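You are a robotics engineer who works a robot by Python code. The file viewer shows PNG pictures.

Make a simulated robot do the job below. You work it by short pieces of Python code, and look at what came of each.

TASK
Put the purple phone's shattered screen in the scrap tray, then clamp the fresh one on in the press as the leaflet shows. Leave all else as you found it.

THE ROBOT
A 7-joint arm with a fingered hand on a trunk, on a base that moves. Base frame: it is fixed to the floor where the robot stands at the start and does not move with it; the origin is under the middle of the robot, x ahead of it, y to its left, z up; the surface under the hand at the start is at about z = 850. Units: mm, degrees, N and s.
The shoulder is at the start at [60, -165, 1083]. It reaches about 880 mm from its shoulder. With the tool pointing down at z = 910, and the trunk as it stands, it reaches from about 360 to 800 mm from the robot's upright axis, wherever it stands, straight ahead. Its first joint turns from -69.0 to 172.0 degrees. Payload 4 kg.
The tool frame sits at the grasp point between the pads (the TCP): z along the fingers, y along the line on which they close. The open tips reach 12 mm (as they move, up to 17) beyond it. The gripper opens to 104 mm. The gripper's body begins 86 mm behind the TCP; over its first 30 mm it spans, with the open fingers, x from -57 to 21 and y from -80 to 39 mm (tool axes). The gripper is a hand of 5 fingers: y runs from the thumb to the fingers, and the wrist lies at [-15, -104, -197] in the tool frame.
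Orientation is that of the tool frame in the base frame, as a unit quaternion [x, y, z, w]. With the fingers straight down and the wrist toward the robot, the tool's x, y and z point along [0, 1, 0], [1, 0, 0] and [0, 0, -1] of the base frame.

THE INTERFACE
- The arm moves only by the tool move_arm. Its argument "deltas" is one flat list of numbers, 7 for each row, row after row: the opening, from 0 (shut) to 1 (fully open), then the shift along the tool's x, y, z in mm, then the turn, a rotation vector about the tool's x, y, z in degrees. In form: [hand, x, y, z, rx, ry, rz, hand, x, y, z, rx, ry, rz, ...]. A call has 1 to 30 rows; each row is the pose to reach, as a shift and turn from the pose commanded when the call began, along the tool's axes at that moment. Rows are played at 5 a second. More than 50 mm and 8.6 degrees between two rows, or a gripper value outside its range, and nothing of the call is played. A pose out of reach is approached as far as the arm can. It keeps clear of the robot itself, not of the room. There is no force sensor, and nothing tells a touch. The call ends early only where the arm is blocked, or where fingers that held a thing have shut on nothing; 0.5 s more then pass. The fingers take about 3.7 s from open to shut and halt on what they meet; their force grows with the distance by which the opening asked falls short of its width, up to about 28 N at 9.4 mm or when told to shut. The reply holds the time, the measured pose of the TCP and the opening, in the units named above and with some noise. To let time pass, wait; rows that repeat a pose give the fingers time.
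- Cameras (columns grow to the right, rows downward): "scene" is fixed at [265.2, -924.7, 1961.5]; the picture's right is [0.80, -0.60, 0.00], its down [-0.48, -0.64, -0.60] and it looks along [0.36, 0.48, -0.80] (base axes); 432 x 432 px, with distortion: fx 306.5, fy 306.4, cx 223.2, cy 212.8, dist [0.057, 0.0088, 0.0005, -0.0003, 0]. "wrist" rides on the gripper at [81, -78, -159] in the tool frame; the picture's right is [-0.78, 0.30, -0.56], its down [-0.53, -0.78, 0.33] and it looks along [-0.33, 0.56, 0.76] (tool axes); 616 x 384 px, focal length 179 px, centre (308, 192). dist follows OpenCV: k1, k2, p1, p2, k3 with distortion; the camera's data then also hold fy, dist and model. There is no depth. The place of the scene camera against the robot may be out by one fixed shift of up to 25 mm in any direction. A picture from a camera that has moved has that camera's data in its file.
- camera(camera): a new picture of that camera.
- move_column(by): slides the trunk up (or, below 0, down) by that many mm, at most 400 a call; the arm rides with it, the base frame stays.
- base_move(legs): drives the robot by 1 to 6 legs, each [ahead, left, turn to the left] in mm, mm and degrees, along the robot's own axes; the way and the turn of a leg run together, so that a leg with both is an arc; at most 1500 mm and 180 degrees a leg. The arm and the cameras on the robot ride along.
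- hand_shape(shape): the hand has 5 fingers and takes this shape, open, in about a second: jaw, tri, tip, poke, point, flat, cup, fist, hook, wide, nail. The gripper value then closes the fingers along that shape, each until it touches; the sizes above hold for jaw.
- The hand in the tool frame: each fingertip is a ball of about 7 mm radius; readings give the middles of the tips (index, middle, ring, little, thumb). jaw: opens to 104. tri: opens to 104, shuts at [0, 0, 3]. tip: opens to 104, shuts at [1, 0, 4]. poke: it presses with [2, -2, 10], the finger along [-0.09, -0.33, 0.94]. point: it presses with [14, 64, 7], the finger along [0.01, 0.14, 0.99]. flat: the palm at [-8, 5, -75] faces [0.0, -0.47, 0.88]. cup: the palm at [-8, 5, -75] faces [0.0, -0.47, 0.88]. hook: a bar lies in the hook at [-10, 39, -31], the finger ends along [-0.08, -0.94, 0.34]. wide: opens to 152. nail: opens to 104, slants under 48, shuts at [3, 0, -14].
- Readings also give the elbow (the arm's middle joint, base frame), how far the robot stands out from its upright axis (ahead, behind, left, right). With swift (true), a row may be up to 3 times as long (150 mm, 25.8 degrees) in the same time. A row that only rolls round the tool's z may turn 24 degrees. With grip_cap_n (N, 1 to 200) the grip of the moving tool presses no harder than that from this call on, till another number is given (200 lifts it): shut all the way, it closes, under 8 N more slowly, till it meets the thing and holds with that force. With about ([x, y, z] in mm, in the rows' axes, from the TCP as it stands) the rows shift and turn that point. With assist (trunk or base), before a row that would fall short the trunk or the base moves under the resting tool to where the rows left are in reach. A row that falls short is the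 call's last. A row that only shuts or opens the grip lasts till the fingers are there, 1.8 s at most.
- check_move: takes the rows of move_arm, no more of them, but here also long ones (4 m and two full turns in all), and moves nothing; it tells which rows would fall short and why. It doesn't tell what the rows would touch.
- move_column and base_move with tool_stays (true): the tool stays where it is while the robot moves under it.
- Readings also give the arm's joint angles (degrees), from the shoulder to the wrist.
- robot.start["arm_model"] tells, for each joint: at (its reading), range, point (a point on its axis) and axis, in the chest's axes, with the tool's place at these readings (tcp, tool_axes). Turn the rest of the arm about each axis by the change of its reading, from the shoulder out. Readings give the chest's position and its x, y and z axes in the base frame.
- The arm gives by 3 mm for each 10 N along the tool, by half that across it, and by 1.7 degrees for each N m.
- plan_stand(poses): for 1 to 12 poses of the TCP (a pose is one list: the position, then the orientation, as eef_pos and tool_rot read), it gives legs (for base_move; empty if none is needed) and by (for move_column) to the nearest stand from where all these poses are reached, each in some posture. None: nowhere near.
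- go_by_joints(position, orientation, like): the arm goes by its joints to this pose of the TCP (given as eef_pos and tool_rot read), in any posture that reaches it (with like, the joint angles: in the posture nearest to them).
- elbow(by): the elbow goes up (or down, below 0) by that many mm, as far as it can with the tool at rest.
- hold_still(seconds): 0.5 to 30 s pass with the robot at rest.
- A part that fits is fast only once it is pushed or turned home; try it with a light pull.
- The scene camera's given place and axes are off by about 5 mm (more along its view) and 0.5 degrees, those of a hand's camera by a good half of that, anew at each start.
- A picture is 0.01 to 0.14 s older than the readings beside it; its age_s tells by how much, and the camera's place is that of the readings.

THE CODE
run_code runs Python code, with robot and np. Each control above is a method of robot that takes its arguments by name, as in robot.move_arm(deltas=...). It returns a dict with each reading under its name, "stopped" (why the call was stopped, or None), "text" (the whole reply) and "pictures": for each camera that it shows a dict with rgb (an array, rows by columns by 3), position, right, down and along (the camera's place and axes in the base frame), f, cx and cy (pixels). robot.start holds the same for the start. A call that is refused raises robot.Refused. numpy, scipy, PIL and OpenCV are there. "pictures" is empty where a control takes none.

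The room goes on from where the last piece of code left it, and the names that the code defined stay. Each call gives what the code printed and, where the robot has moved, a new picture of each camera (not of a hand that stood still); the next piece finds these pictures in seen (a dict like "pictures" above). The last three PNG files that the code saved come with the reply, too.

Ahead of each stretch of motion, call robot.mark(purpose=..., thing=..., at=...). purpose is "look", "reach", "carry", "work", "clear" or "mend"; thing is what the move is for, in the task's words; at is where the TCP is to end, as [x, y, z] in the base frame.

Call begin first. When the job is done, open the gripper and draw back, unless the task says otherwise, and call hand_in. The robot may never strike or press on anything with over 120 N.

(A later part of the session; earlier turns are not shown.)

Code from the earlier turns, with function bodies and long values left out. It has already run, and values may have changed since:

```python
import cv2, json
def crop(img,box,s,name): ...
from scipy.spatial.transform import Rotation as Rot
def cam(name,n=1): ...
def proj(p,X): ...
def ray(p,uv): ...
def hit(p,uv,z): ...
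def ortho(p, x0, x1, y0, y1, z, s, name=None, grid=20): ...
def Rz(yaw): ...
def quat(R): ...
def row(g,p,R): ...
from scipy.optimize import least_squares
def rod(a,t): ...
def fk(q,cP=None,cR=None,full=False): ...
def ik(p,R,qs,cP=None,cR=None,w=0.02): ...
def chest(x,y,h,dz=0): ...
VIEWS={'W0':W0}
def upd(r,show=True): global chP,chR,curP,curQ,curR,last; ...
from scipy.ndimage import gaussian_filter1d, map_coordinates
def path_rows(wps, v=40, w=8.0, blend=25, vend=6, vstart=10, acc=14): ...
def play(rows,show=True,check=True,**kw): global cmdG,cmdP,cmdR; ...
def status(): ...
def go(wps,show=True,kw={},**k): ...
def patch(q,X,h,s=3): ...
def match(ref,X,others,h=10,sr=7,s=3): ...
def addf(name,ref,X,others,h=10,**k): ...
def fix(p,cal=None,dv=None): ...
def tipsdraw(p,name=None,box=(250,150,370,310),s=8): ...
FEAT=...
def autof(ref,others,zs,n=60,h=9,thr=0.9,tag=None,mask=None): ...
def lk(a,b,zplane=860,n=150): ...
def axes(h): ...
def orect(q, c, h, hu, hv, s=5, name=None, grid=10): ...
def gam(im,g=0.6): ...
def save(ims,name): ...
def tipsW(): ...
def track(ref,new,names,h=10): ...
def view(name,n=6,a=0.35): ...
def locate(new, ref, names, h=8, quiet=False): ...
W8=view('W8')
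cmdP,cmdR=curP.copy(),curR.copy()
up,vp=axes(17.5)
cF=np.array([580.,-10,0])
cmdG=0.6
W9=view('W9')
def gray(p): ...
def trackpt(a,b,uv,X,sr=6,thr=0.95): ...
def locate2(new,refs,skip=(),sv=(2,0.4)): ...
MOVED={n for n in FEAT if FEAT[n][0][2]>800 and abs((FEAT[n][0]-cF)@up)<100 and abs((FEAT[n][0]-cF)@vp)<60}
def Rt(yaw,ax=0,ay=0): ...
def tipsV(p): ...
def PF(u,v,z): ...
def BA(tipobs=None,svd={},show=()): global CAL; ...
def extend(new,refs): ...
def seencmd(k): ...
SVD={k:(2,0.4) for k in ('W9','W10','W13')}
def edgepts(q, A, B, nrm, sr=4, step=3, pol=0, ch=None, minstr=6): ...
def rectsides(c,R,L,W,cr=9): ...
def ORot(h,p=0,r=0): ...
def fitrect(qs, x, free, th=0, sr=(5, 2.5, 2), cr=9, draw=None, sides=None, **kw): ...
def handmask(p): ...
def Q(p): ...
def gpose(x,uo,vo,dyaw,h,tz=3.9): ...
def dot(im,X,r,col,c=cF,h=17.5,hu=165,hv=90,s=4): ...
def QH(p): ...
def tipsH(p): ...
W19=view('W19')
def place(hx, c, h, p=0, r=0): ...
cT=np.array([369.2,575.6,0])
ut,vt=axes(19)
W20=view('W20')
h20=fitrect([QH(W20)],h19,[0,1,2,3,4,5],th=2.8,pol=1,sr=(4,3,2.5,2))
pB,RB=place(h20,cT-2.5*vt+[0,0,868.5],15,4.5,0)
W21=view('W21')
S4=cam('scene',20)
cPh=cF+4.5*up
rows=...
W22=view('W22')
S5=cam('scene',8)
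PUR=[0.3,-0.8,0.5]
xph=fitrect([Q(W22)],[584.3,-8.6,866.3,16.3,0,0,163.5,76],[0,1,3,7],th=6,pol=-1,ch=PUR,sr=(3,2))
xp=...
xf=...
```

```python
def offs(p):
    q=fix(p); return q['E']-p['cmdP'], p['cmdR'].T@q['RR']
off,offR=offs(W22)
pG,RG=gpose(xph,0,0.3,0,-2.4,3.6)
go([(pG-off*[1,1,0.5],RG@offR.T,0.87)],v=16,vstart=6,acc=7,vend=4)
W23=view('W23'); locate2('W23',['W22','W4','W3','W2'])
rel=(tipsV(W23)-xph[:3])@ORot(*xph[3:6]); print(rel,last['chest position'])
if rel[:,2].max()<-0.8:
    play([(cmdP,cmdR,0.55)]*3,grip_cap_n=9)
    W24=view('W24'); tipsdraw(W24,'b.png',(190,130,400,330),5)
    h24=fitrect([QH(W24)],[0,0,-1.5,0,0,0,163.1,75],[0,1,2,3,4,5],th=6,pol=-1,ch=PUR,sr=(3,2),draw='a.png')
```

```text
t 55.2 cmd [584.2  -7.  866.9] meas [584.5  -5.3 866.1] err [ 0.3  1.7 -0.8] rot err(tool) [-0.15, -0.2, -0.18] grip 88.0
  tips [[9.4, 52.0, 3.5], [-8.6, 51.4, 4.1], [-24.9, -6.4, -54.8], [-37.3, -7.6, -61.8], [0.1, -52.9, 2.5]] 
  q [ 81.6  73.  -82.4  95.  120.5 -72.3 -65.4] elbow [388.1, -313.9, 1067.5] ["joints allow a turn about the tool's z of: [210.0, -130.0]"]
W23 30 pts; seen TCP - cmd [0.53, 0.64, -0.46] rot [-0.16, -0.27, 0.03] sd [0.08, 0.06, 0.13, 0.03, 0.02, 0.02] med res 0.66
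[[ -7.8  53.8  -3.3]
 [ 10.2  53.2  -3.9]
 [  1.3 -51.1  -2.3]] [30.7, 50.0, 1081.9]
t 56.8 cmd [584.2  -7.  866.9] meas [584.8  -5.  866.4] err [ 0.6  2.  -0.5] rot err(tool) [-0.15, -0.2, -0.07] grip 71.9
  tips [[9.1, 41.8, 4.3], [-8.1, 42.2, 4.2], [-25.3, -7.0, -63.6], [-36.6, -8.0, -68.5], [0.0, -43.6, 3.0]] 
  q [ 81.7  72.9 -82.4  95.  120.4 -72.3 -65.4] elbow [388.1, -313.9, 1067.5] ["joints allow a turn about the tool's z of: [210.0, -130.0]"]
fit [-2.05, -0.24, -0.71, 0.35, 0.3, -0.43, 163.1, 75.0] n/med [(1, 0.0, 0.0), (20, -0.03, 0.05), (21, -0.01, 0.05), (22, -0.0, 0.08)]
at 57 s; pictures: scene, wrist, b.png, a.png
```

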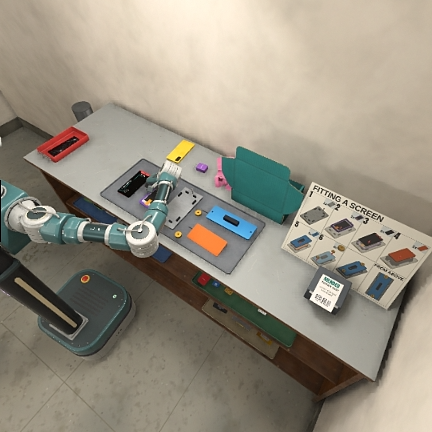

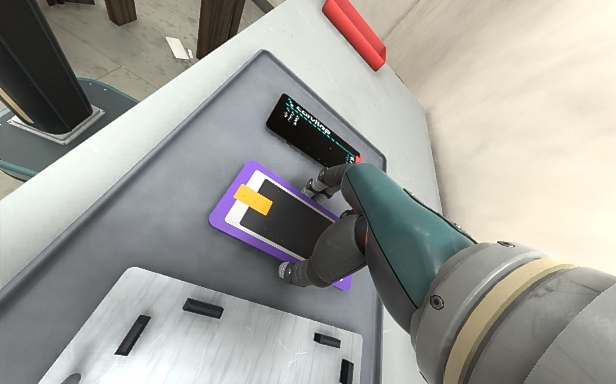

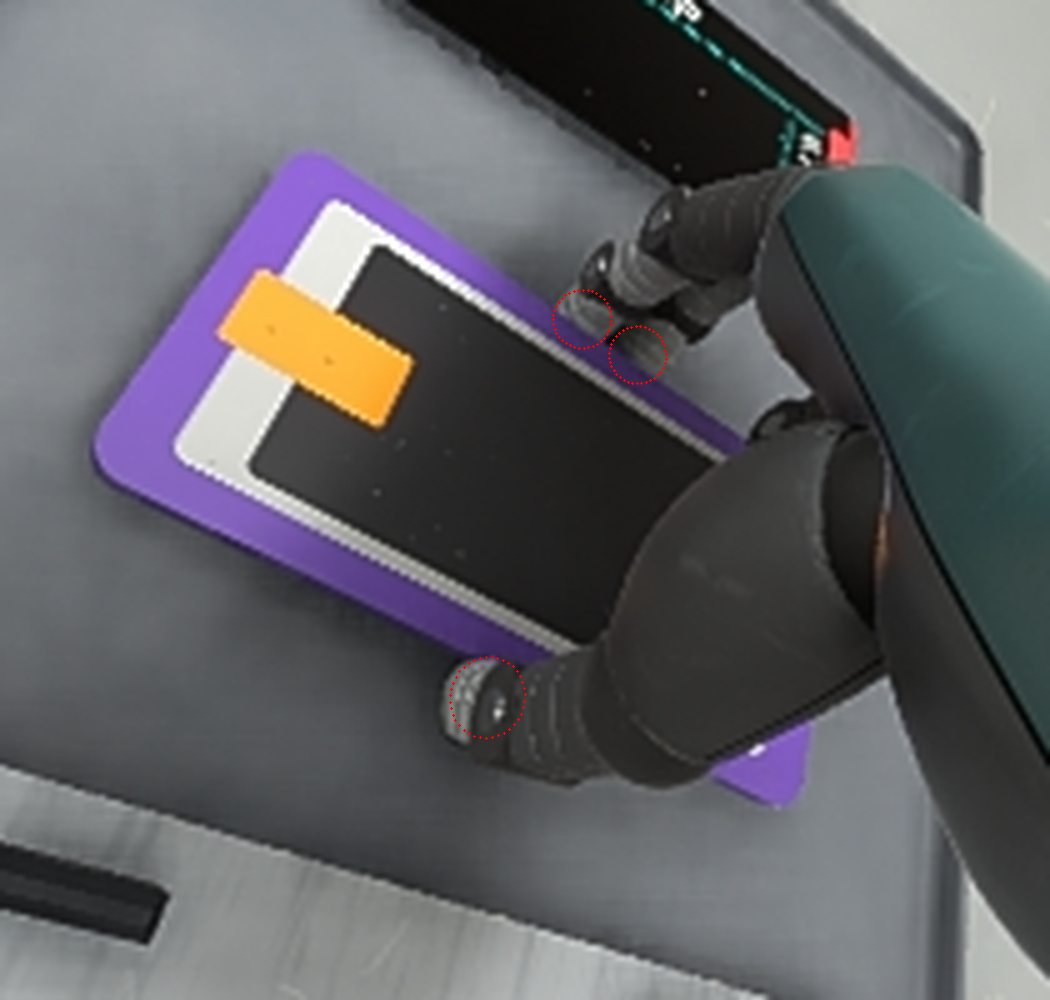

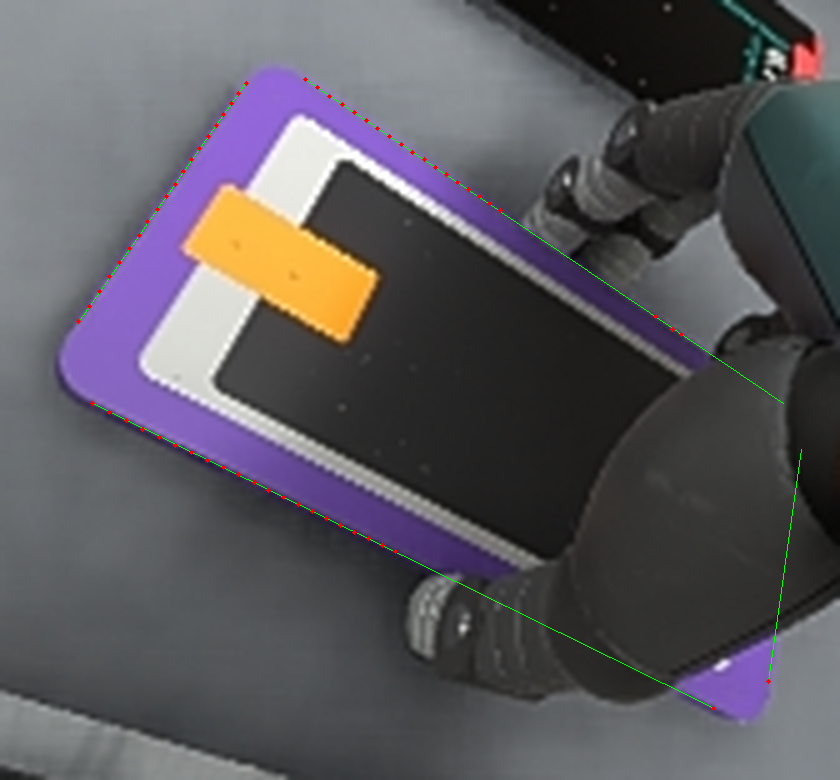

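```python
cN=np.array([xp[0],xp[1],0]); hN=xp[3]; un,vn=axes(hN); ZP=862.5
pA,RA=place(h24,cN+[0,0,890],hN)
robot.mark(purpose='carry',thing="purple phone",at=(pA-[0,0,15]).tolist())
go([(cmdP+[0,0,27],cmdR,cmdG),(pA,RA,cmdG)],v=24,vstart=3,acc=5,vend=4,blend=8)
W25=view('W25'); locate2('W25',['W22','W4','W3','W2'])
def handmask(p):
    m=np.zeros((384,616),np.uint8); q=fix(p)
    cv2.fillPoly(m,[np.array([[338,168],[347,160],[368,159],[385,168],[415,187],[480,238],[616,264],[616,384],[410,384],[407,335],[380,306],[365,266],[345,277],[324,286],[305,290],[305,260],[312,246],[320,231],[335,218],[338,205]])],255)
    for t,base,w in zip(p['tips'][[0,1,4]],[(335,178),(338,190),(315,272)],[18,18,26]):
        uv=proj(q,q['E']+q['RR']@t); cv2.line(m,tuple(int(round(z)) for z in uv),base,255,w)
    cv2.line(m,(315,180),(345,168),255,18)
    return m
h25=fitrect([QH(W25)],h24,[0,1,2,3,4,5],th=6,pol=-1,ch=PUR,sr=(4,2.5,2),draw='a.png',cr=7,step=2)
print((tipsH(W25)-h25[:3])@ORot(*h25[3:6]))
def toworld(p,hx):
    q=fix(p); H=q['RR']@Rz(90).T; x=hx.copy(); x[:3]=q['E']+H@hx[:3]; x[3:6]=Rot.from_matrix(H@ORot(*hx[3:6])).as_euler('ZYX',degrees=True); return x
def innest(x): print('in nest frame u,v,z',np.round([(x[:3]-cN)@un,(x[:3]-cN)@vn,x[2]],2).tolist(),'dheading,pitch,roll',np.round([x[3]-hN,x[4],x[5]],2).tolist())
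innest(toworld(W25,h25))
orect(fix(W25),xp[:3],hN,120,70,5,'b.png');
```

```text
t 59.3 cmd [ 628.1 -126.5  890.7] meas [ 628.2 -126.2  889.2] err [ 0.1  0.3 -1.5] rot err(tool) [-0.23, 0.08, -0.14] grip 71.9
  tips [[9.1, 41.8, 4.3], [-8.1, 42.2, 4.2], [-25.0, -4.6, -66.8], [-37.8, -4.3, -71.8], [0.0, -43.6, 3.0]] 
  q [ 82.7  76.7 -79.6  76.8 124.8 -88.7 -84.3] elbow [373.2, -332.4, 1074.1] ["joints allow a turn about the tool's z of: [240.0, -100.0]"]
W25 24 pts; seen TCP - cmd [0.84, -1.38, -0.56] rot [-0.18, 0.05, 0.03] sd [0.19, 0.34, 0.37, 0.03, 0.03, 0.03] med res 0.49
fit [-2.1, -0.47, -0.38, 0.51, 0.36, -0.7, 163.1, 75.0] n/med [(4, -0.01, 0.13), (31, -0.0, 0.22), (34, 0.0, 0.07), (38, 0.01, 0.03)]
[[ -6.6  42.4  -3.4]
 [ 10.6  42.6  -3.2]
 [  1.7 -43.1  -3.1]]
in nest frame u,v,z [0.29, -1.8, 889.77] dheading,pitch,roll [0.14, 0.1, -0.09]
at 59 s; pictures: scene, wrist, a.png, b.png
```

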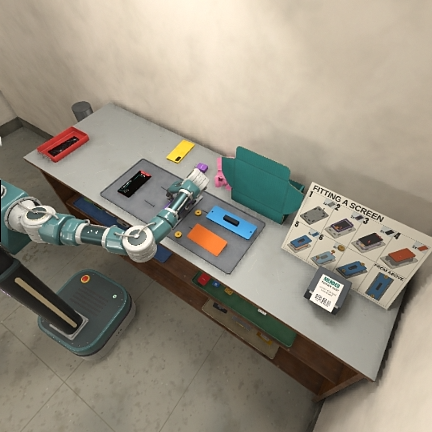

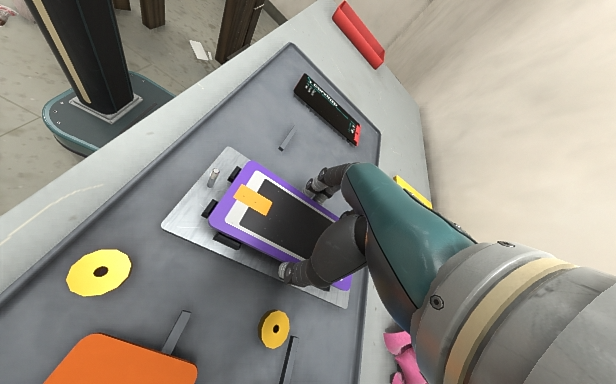

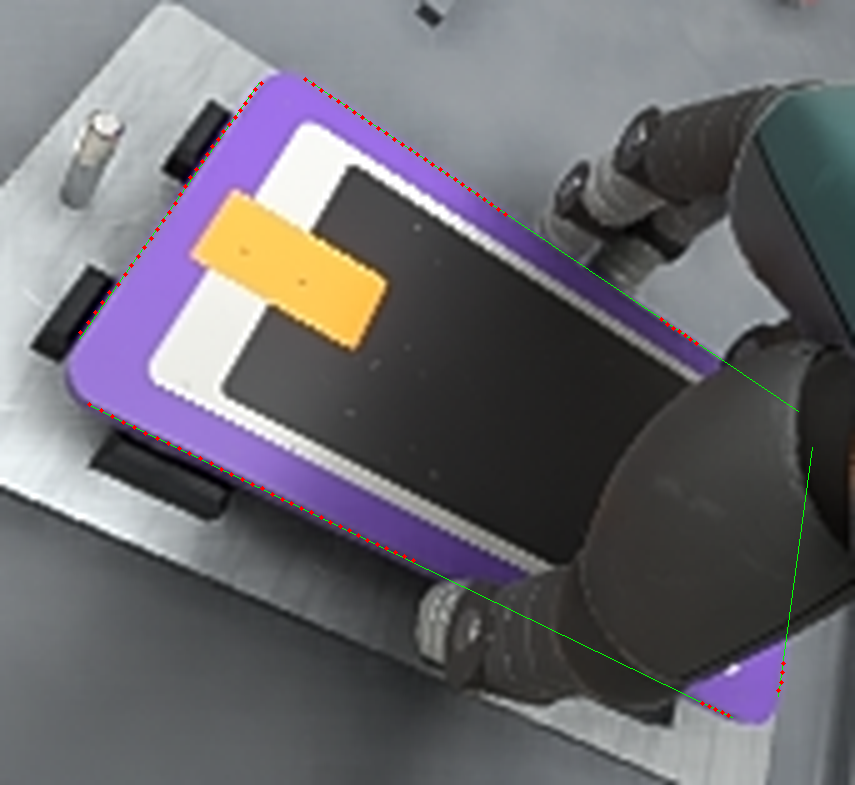

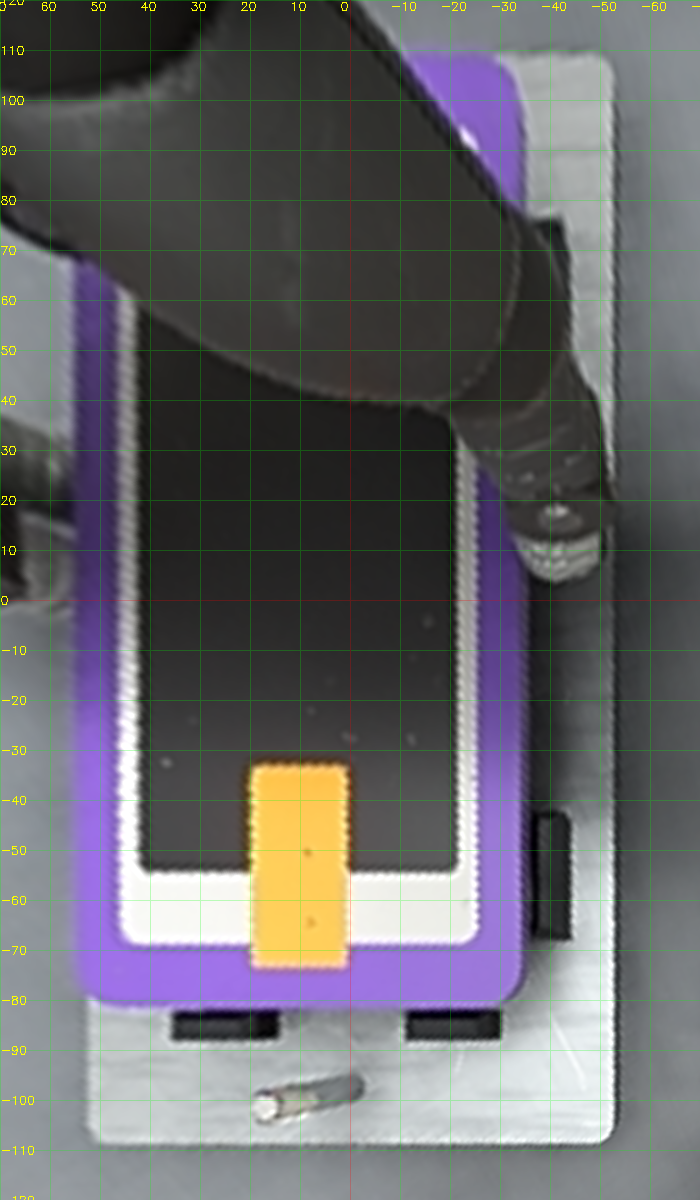

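```python
def locate3(new,refs,extra=None,sv=(1.5,0.25),press=True):
    # pose of a view from landmarks and from the press base's edges
    p=VIEWS[new]; obs=[]
    for n,(X,o) in FEAT.items():
        if n in MOVED: continue
        for a in refs:
            if a in o:
                u2=trackpt(a,new,o[a],X,sr=4)
                if u2 is not None: obs.append((X,u2))
                break
    LN=rectsides(xp[:3],ORot(*xp[3:6]),xp[6],xp[7],5) if press else {}
    for it in range(2):
        q=Q(p); E={}
        for k,(A,B,n) in LN.items():
            e=edgepts(q,A,B,n,2.5 if it==0 else 1.5,pol=-1,minstr=8); keep=[]
            for u_ in e:
                X=hit(q,u_,ZP); c=[map_coordinates(p['flt'][...,j],proj(q,np.array([X-2.5*n,X+2.5*n]))[:,::-1].T,order=1) for j in range(3)]; c=np.array(c)
                if (np.ptp(c,axis=0)<22).all() and c[:,0].mean()>90: keep.append(u_)
            E[k]=np.array(keep).reshape(-1,2)
        def data(dv):
            q=fix(p,None,dv); res=[(proj(q,X)-uv)/0.4 for X,uv in obs]
            for k,(A,B,n) in LN.items():
                if len(E[k]):
                    nn=np.cross(A-q['position'],B-q['position']); l=np.array([nn@q['right'],nn@q['down'],nn@q['along']]); l/=np.linalg.norm(l[:2])
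                    res.append(((E[k]-[q['cx'],q['cy']])@l[:2]+q['f']*l[2])/0.25)
            return np.concatenate(res) if res else np.zeros(0)
        def f(dv): r=data(dv); return np.r_[dv[:3]/sv[0],dv[3:]/sv[1],np.sign(r)*np.sqrt(np.log1p(r*r))]
        x0=least_squares(lambda dv:np.r_[dv[:3]/sv[0],dv[3:]/sv[1],(lambda r:np.sign(r)*np.sqrt(2*(np.sqrt(1+r*r)-1)))(data(dv))],p.get('dv',np.zeros(6))).x
        s=least_squares(f,x0); p['dv']=s.x
    q=fix(p); C=np.sqrt(np.diag(np.linalg.inv(s.jac.T@s.jac)))
    print(new,len(obs),'pts',{k:len(e) for k,e in E.items()},'seen-cmd',np.round(q['E']-p['cmdP'],2).tolist(),'rot',Rot.from_matrix(p['cmdR'].T@q['RR']).as_rotvec(degrees=True).round(2).tolist(),'sd',C.round(2).tolist(),'med',np.median(abs(data(s.x))).round(2))
MOVED|={n for n in FEAT if FEAT[n][0][2]>800 and abs((FEAT[n][0]-cN)@un)<100 and abs((FEAT[n][0]-cN)@vn)<48}
locate3('W25',['W22','W4','W3','W2']); innest(toworld(W25,h25))
def servo(p,hx,c,h,gain=1.0,pit=0,rol=0):
    P_,R_=place(hx,c,h,pit,rol); off,offR=offs(p)
    return P_-off*gain,R_@Rot.from_rotvec(-Rot.from_matrix(offR).as_rotvec()).as_matrix()
pB,RB=servo(W25,h25,cN+[0,0,883.5],hN,0.5)
go([(pB,RB,cmdG)],v=4,vstart=3,vend=2)
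W26=view('W26'); locate3('W26',['W22','W4','W3','W2'])
h26=fitrect([QH(W26)],h25,[0,1,2,3,4,5],th=6,pol=-1,ch=PUR,sr=(2.5,2),draw='a.png',cr=7,step=2); innest(toworld(W26,h26))
orect(fix(W26),cN+[0,0,874],hN,120,70,5,'b.png');
```

```text
W25 21 pts {'far': 5, 'near': 32, 'left': 8, 'right': 52} seen-cmd [0.72, -1.14, -0.89] rot [-0.15, 0.08, 0.07] sd [0.05, 0.04, 0.14, 0.04, 0.03, 0.02] med 0.23
in nest frame u,v,z [0.25, -1.54, 889.44] dheading,pitch,roll [0.09, 0.13, -0.12]
t 60.4 cmd [ 627.7 -125.7  884.3] meas [ 628.8 -125.1  883.7] err [ 1.1  0.6 -0.6] rot err(tool) [-0.17, -0.15, -0.12] grip 71.9
  tips [[9.1, 41.8, 4.3], [-8.1, 42.2, 4.2], [-25.0, -4.6, -66.8], [-37.8, -4.3, -71.8], [0.0, -43.6, 3.0]] 
  q [ 81.8  76.8 -79.7  77.  125.1 -87.6 -84.9] elbow [373.8, -331.7, 1076.5] ["joints allow a turn about the tool's z of: [240.0, -100.0]"]
W26 19 pts {'far': 12, 'near': 32, 'left': 9, 'right': 54} seen-cmd [1.48, 0.09, -0.9] rot [-0.2, -0.06, -0.02] sd [0.05, 0.04, 0.1, 0.04, 0.03, 0.02] med 0.19
fit [-2.07, -0.43, -0.46, 0.52, 0.34, -0.57, 163.1, 75.0] n/med [(4, -0.02, 0.09), (31, -0.01, 0.12), (34, 0.01, 0.06), (38, -0.0, 0.11)]
in nest frame u,v,z [1.3, 0.3, 882.96] dheading,pitch,roll [0.1, -0.16, 0.18]
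at 60 s; pictures: scene, wrist, a.png, b.png
```

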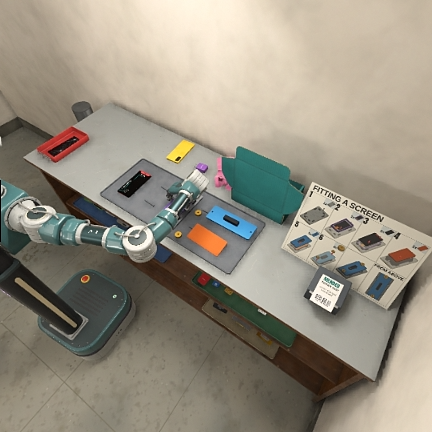

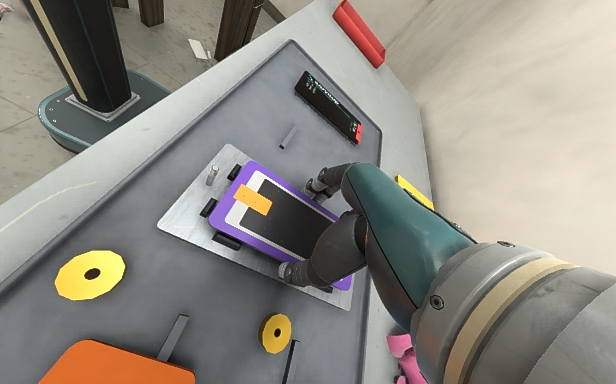

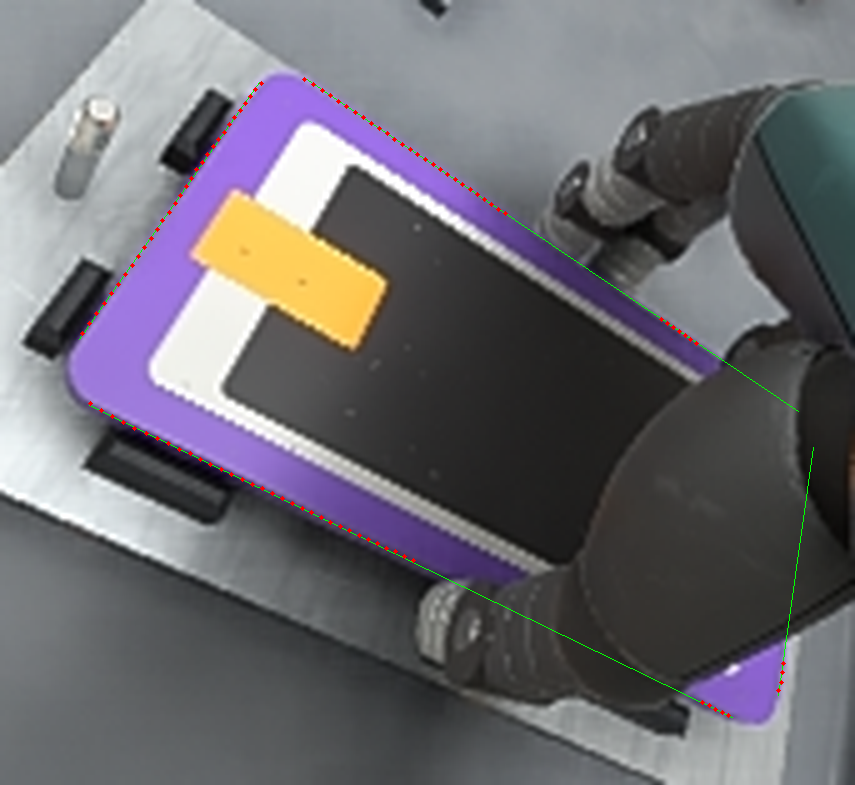

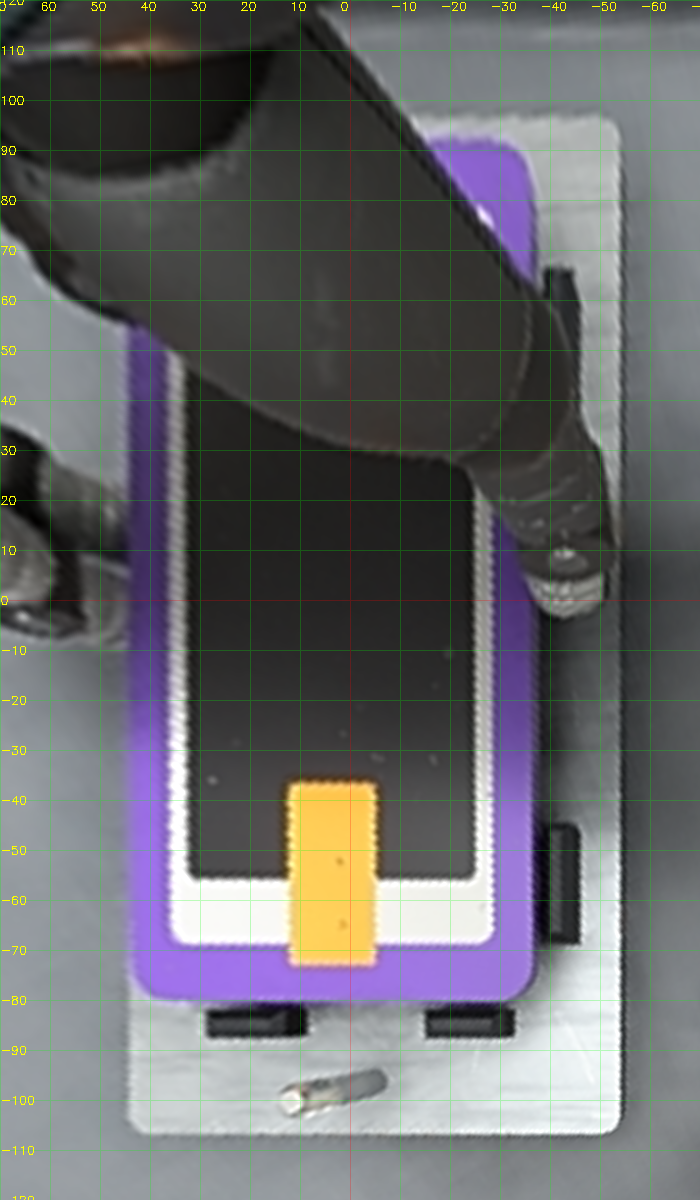

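```python
p0=cmdP-1.1*un-0.2*vn
play([(p0+[0,0,z],cmdR,cmdG) for z in (-0.7,-2.5,-5,-7.2)]); print(last['chest position'])
W27=view('W27'); locate3('W27',['W22','W4','W3','W2'])
h27=fitrect([QH(W27)],h26,[0,1,2,3,4,5],th=6,pol=-1,ch=PUR,sr=(2.5,2),draw='a.png',cr=7,step=2); innest(toworld(W27,h27)); print(tipsV(W27))
orect(fix(W27),cN+[0,0,874],hN,120,70,5,'b.png');
```

```text
t 62.1 cmd [ 626.7 -126.3  877.1] meas [ 627.7 -125.9  876.6] err [ 1.   0.4 -0.5] rot err(tool) [-0.3, -0.06, -0.12] grip 71.9
  tips [[9.1, 41.8, 4.3], [-8.0, 42.8, 4.0], [-25.0, -4.6, -66.8], [-37.8, -4.3, -71.8], [0.0, -43.6, 3.0]] 
  q [ 80.9  77.1 -79.8  77.2 125.2 -86.8 -85.6] elbow [372.3, -334.3, 1074.9] ["joints allow a turn about the tool's z of: [230.0, -100.0]"]
[31.2, 49.7, 1084.2]
W27 18 pts {'far': 13, 'near': 32, 'left': 26, 'right': 53} seen-cmd [1.09, -0.18, -0.64] rot [-0.26, -0.18, -0.02] sd [0.04, 0.03, 0.09, 0.04, 0.03, 0.02] med 0.27
fit [-2.21, -0.15, -0.1, 0.58, -0.4, -1.01, 163.1, 75.0] n/med [(4, -0.01, 0.13), (31, 0.0, 0.23), (33, -0.0, 0.15), (38, 0.0, 0.05)]
in nest frame u,v,z [-0.39, 0.24, 876.38] dheading,pitch,roll [0.15, -1.01, -0.21]
[[ 605.9  -89.6  872.7]
 [ 621.8  -83.3  873.2]
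 [ 641.7 -167.7  872.9]]
at 62 s; pictures: scene, wrist, a.png, b.png
```

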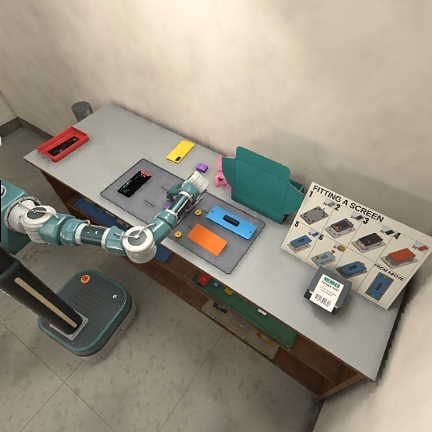

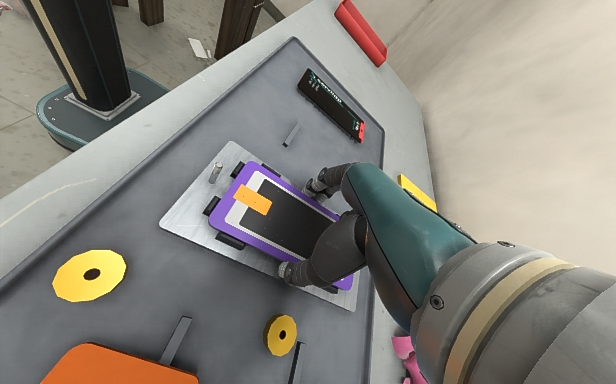

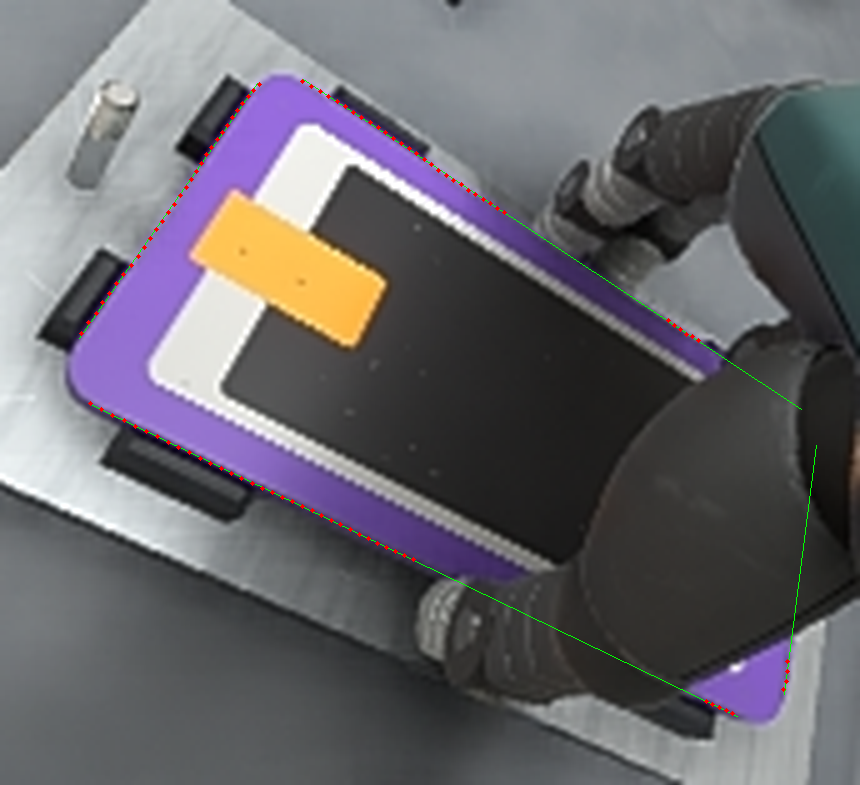

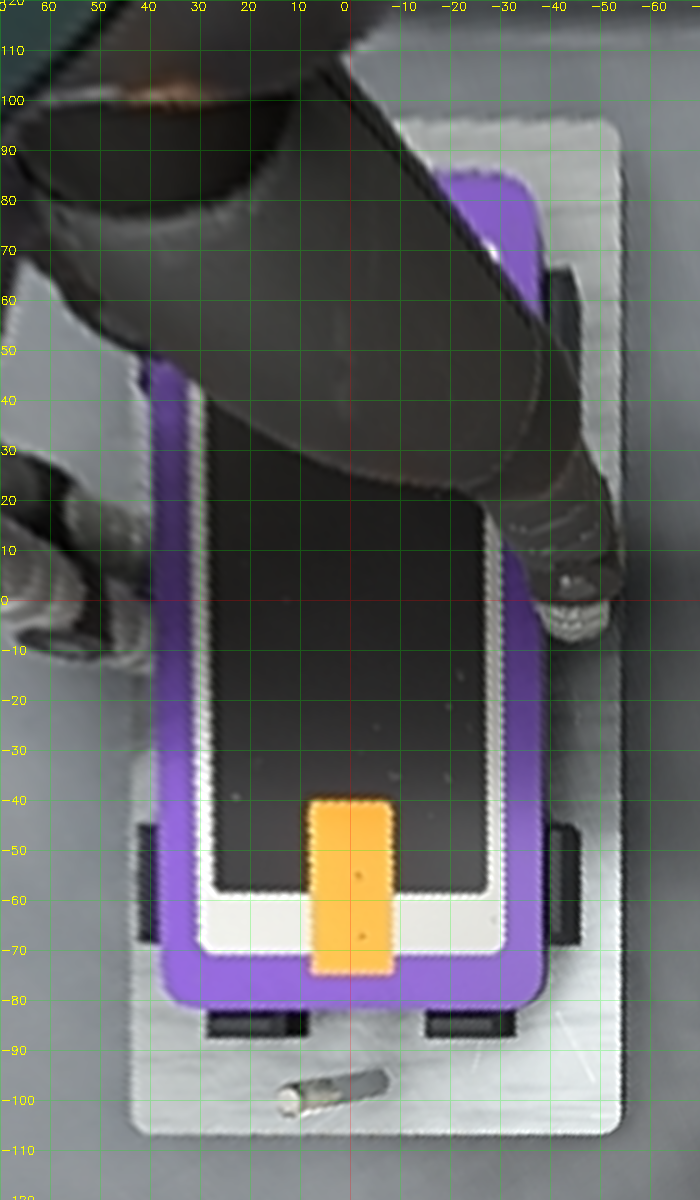

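```python
p0=cmdP+[0,0,-1.0]-0.2*vn
play([(p0,cmdR,cmdG)],show=False)
robot.mark(purpose='clear',thing="purple phone",at=p0.tolist())
play([(p0,cmdR,0.84)])
W28=view('W28'); locate3('W28',['W22','W4','W3','W2'])
xpn=fitrect([Q(W28)],[cN[0],cN[1],870.3,hN,0,0,163.1,75],[0,1,2,3,4,5],th=6,pol=-1,ch=PUR,sr=(5,3,2),draw='a.png',cr=7,step=2); innest(xpn)
orect(fix(W28),cN+[0,0,870.3],hN,120,70,5,'b.png');
```

```text
t 64.7 cmd [ 626.8 -126.4  876.1] meas [ 627.2 -127.2  876.2] err [ 0.4 -0.8  0.1] rot err(tool) [-0.17, -0.15, -0.12] grip 87.8
  tips [[9.2, 50.6, 3.4], [-8.0, 50.4, 4.4], [-24.8, -6.6, -56.3], [-36.9, -7.5, -61.1], [-0.1, -52.2, 2.9]] 
  q [ 80.7  77.1 -79.8  77.2 125.2 -86.7 -85.7] elbow [370.2, -333.7, 1070.5] ["joints allow a turn about the tool's z of: [230.0, -100.0]"]
W28 18 pts {'far': 14, 'near': 32, 'left': 28, 'right': 53} seen-cmd [0.59, -0.62, -0.72] rot [-0.23, -0.15, -0.01] sd [0.04, 0.03, 0.09, 0.04, 0.03, 0.02] med 0.23
fit [625.8, -126.85, 869.68, 19.25, 0.8, -1.82, 163.1, 75.0] n/med [(2, -0.12, 0.31), (31, 0.04, 0.15), (53, 0.02, 0.15), (42, 0.05, 0.18)]
in nest frame u,v,z [-0.24, 0.65, 869.68] dheading,pitch,roll [0.29, 0.8, -1.82]
at 65 s; pictures: scene, wrist, a.png, b.png
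```

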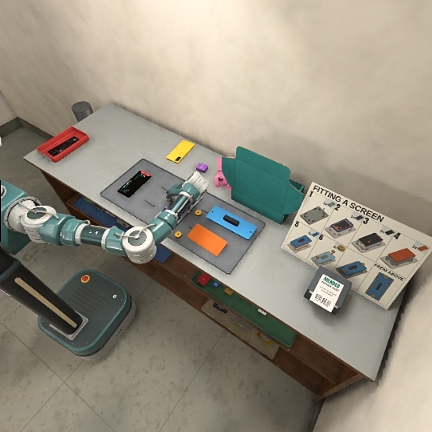

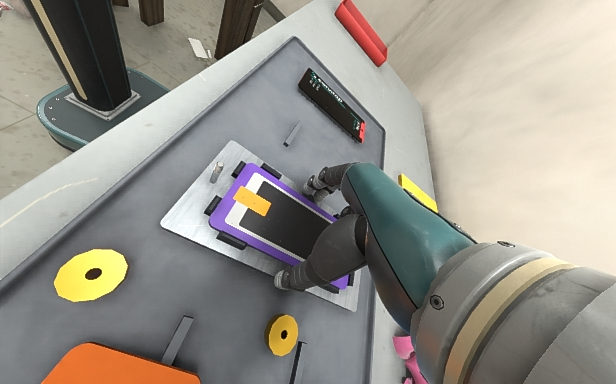

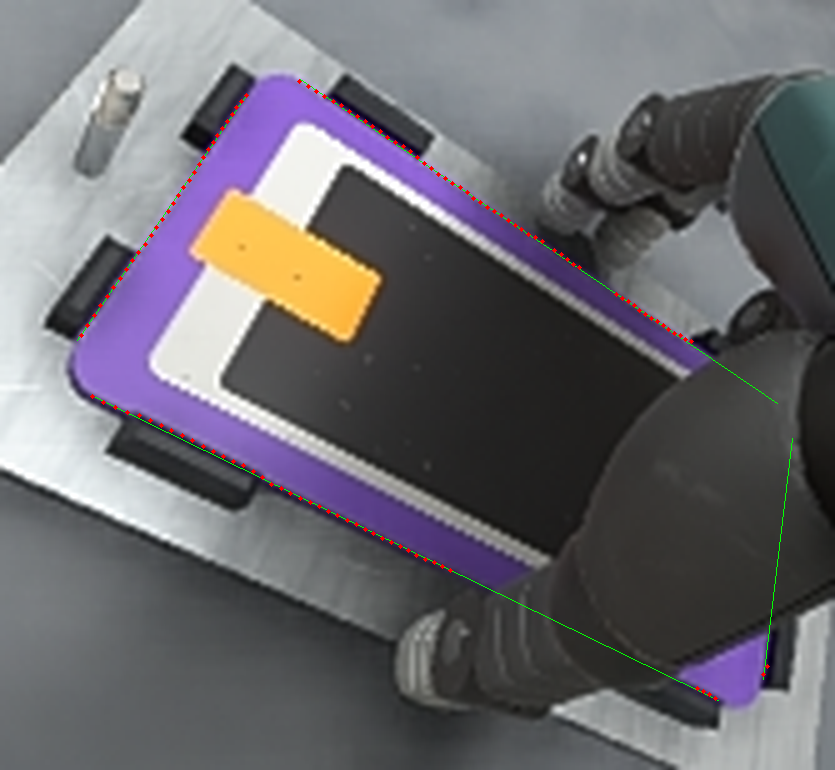

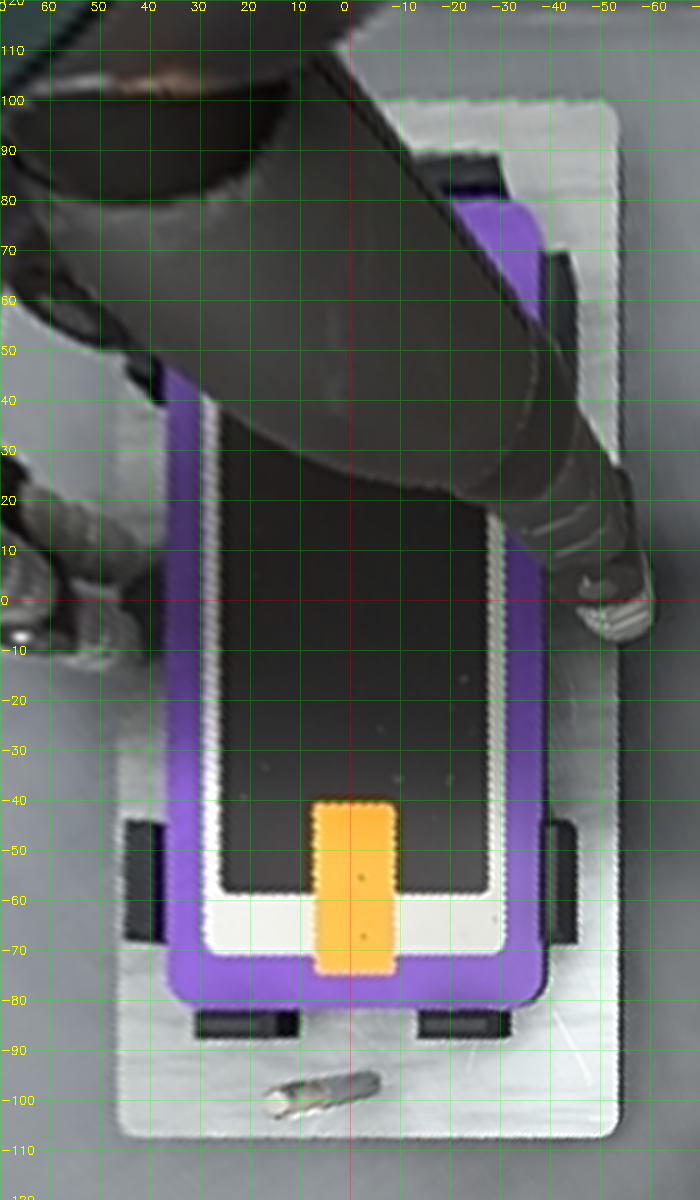

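```python
pG,RG=gpose(xf,0,0.3,0,-0.3,3.6)
robot.mark(purpose='reach',thing="fresh screen",at=pG.tolist())
go([(cmdP+[0,0,28],cmdR,0.84),(pG+[0,0,34],RG,0.84),(pG+[0,0,14],RG,0.84)],v=44,vstart=8,acc=10,vend=5,blend=10)
W29=view('W29'); locate3('W29',['W22','W4','W3','W2'])
xf2=fitrect([Q(W29)],xf,[0,1,3,7],th=2.8,pol=1,ch=[0,.7,.7],sr=(4,2.5,2),draw='a.png',cr=7,step=2)
print((tipsV(W29)-xf2[:3])@ORot(*xf2[3:6]),last['chest position'])
orect(fix(W29),xf[:3],xf[3],110,170,4,'b.png');
save([orect(fix(VIEWS[k]),(590,-230,862),hN,130,70,3.5) for k in ('W1','W25','W28')],'c.png')
```

```text
t 67.6 cmd [534.  120.7 879.8] meas [535.2 119.2 878.9] err [ 1.2 -1.5 -0.9] rot err(tool) [-0.02, 0.11, -0.15] grip 87.8
  tips [[9.2, 50.6, 3.4], [-8.0, 50.4, 4.4], [-24.8, -6.6, -56.3], [-36.9, -7.5, -61.1], [-0.1, -52.2, 2.9]] 
  q [ 85.6  59.9 -84.7 102.4 115.5 -66.3 -50.1] elbow [435.9, -256.2, 1067.2] ["joints allow a turn about the tool's z of: [190.0, -140.0]"]
W29 17 pts {'far': 0, 'near': 0, 'left': 0, 'right': 0} seen-cmd [0.47, -0.17, -0.29] rot [-0.13, -0.07, -0.08] sd [0.26, 0.34, 0.57, 0.05, 0.04, 0.04] med 0.46
fit [533.89, 120.86, 862.5, 20.98, 0.0, 0.0, 163.31, 74.08] n/med [(2, 0.45, 0.45), (31, 0.0, 0.0), (60, 0.0, 0.0), (42, -0.0, 0.0)]
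[[ -8.8  50.1  13.7]
 [  8.4  49.9  12.7]
 [  0.6 -52.7  14. ]] [31.7, 50.4, 1081.4]
at 68 s; pictures: scene, wrist, a.png, b.png, c.png
```

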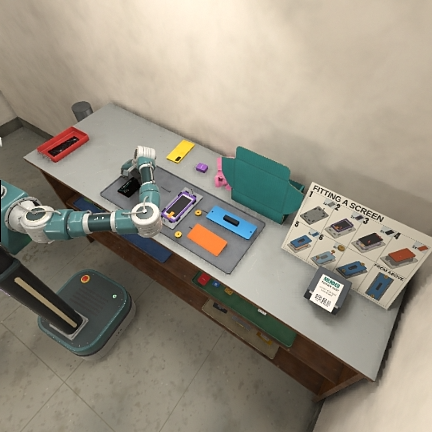

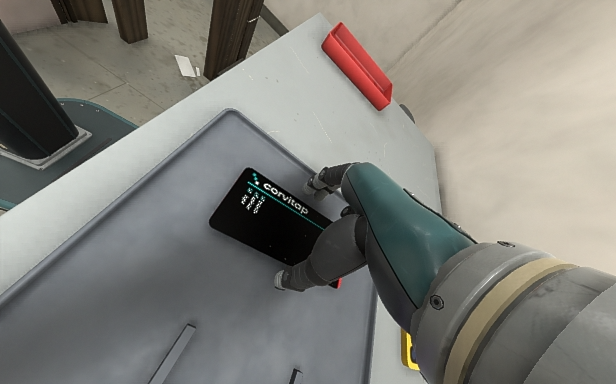

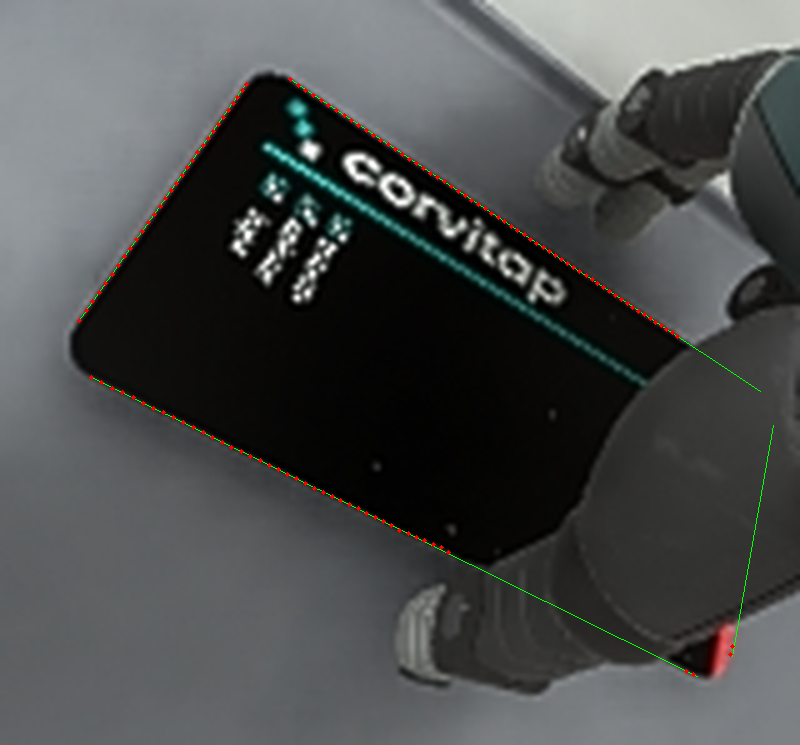

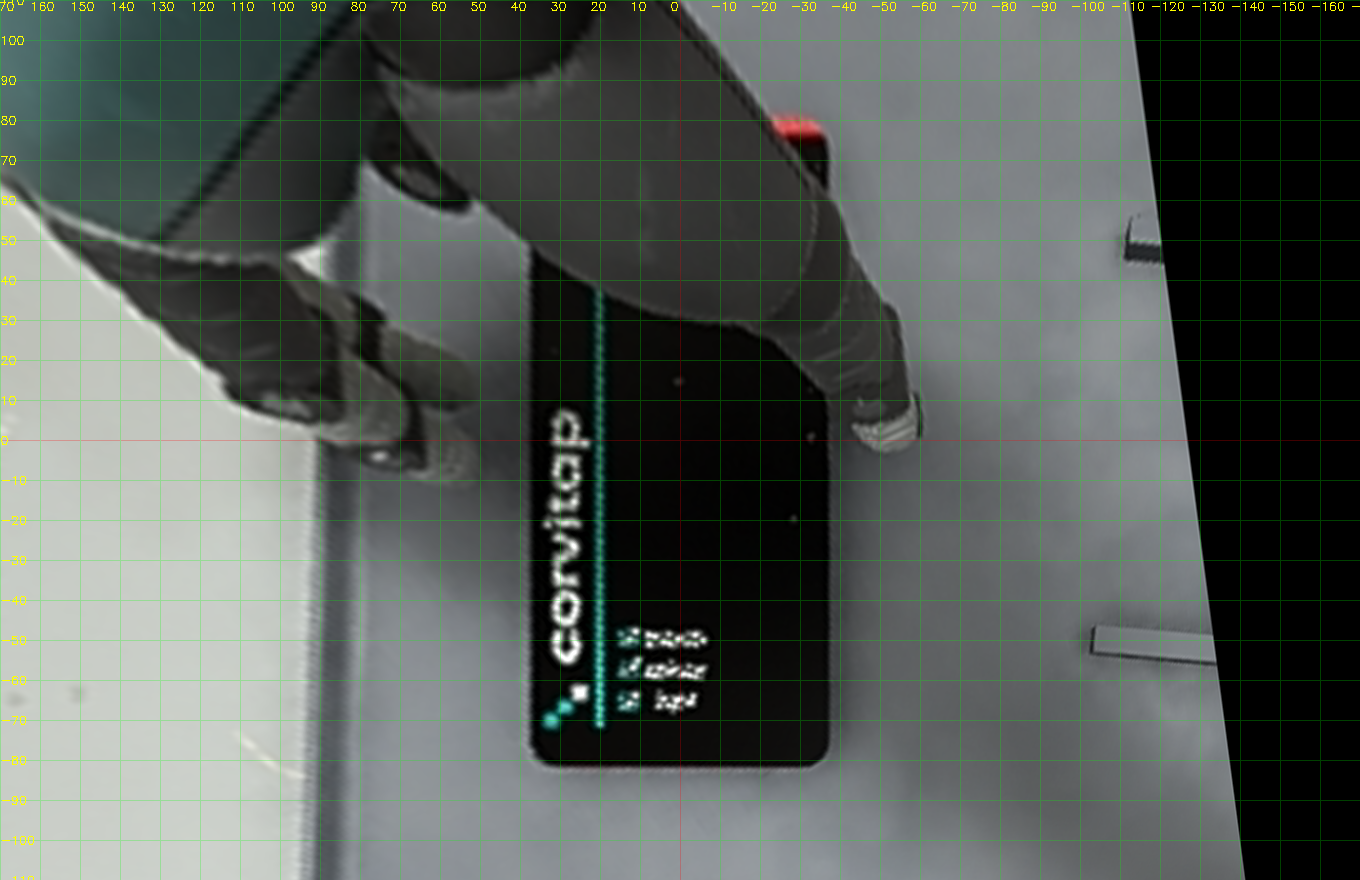

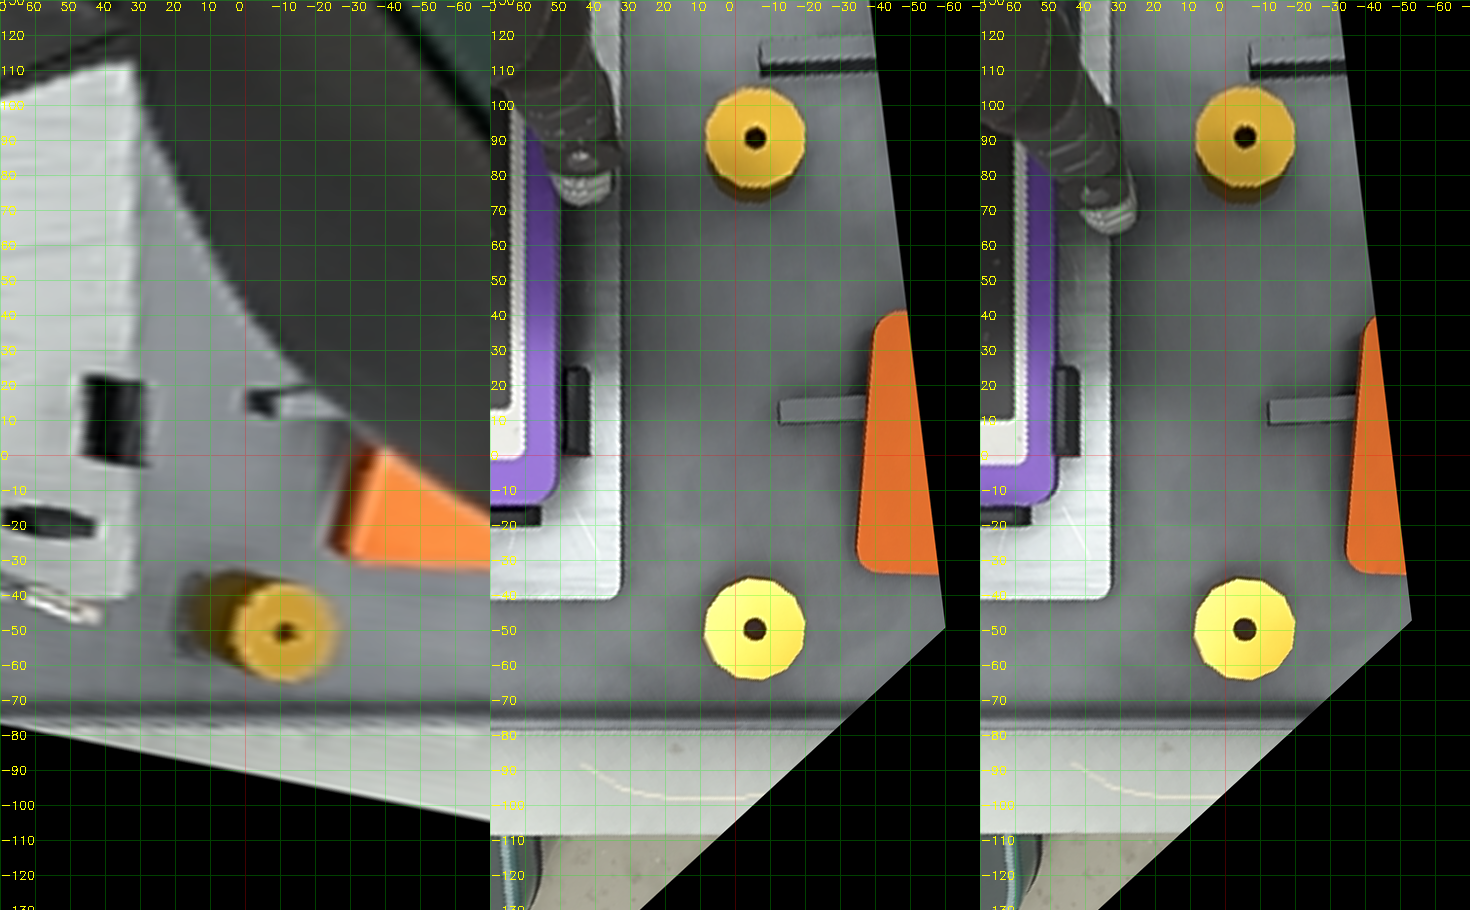

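```python
uf,vf=axes(xf2[3])
go([(cmdP+[0,0,-14.2]+0.5*vf-0.6*uf,cmdR,0.80)],v=6,vstart=4,vend=2,acc=3)
W30=view('W30')
h30=fitrect([QH(W30)],[0,0,-3,0,0,0,162,74.1],[0,1,2,3],th=2.8,pol=1,ch=[0,.7,.7],sr=(4,2.5,2),cr=7,step=2)
rel=(tipsH(W30)-h30[:3])@ORot(*h30[3:6]); print(rel,last['chest position'])
if rel[:,2].max()<0.9:
    play([(cmdP,cmdR,0.55)]*4,grip_cap_n=5)
    W31=view('W31')
    h31=fitrect([QH(W31)],h30,[0,1,2,3,4,5],th=2.8,pol=1,ch=[0,.7,.7],sr=(4,2.5,2),cr=7,step=2,draw='a.png')
    print((tipsH(W31)-h31[:3])@ORot(*h31[3:6]))
```

```text
t 68.7 cmd [533.3 120.9 865.6] meas [535.8 120.9 866. ] err [ 2.5 -0.   0.4] rot err(tool) [-0.02, 0.11, -0.26] grip 85.9
  tips [[8.0, 49.0, 4.4], [-8.3, 47.6, 4.8], [-25.5, -7.5, -55.0], [-36.2, -7.7, -61.8], [-0.1, -48.7, 3.9]] 
  q [ 84.1  59.7 -85.  102.3 114.8 -65.1 -50.8] elbow [436.8, -255.5, 1062.6] ["joints allow a turn about the tool's z of: [190.0, -140.0]"]
fit [-1.17, -0.26, -3.91, -0.09, 0.0, 0.0, 162.0, 74.1] n/med [(3, -0.11, 0.21), (31, -0.0, 0.01), (39, 0.0, 0.01), (42, -0.01, 0.01)]
[[ -6.9  49.3  -0.5]
 [  9.4  47.9  -0.9]
 [  1.4 -48.4   0. ]] [31.7, 50.5, 1081.4]
t 70.3 cmd [533.3 120.9 865.6] meas [535.9 121.  865.9] err [2.6 0.1 0.3] rot err(tool) [-0.13, 0.09, -0.26] grip 71.3
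  tips [[8.5, 41.3, 4.1], [-8.4, 41.4, 3.9], [-24.6, -7.2, -62.1], [-36.1, -7.6, -68.5], [0.9, -45.5, 3.0]] 
  q [ 84.1  59.7 -85.  102.3 114.7 -65.1 -50.8] elbow [436.8, -255.5, 1062.6] ["joints allow a turn about the tool's z of: [190.0, -140.0]"]
fit [-1.62, -2.12, -5.91, -0.67, -0.27, 1.92, 162.0, 74.1] n/med [(5, -0.02, 0.12), (31, -0.0, 0.0), (36, -0.0, 0.0), (39, 0.01, 0.01)]
[[ -7.4  43.4   0.4]
 [  9.5  43.7   0.5]
 [  1.2 -43.2   4.4]]
at 70 s; pictures: scene, wrist, a.png
```

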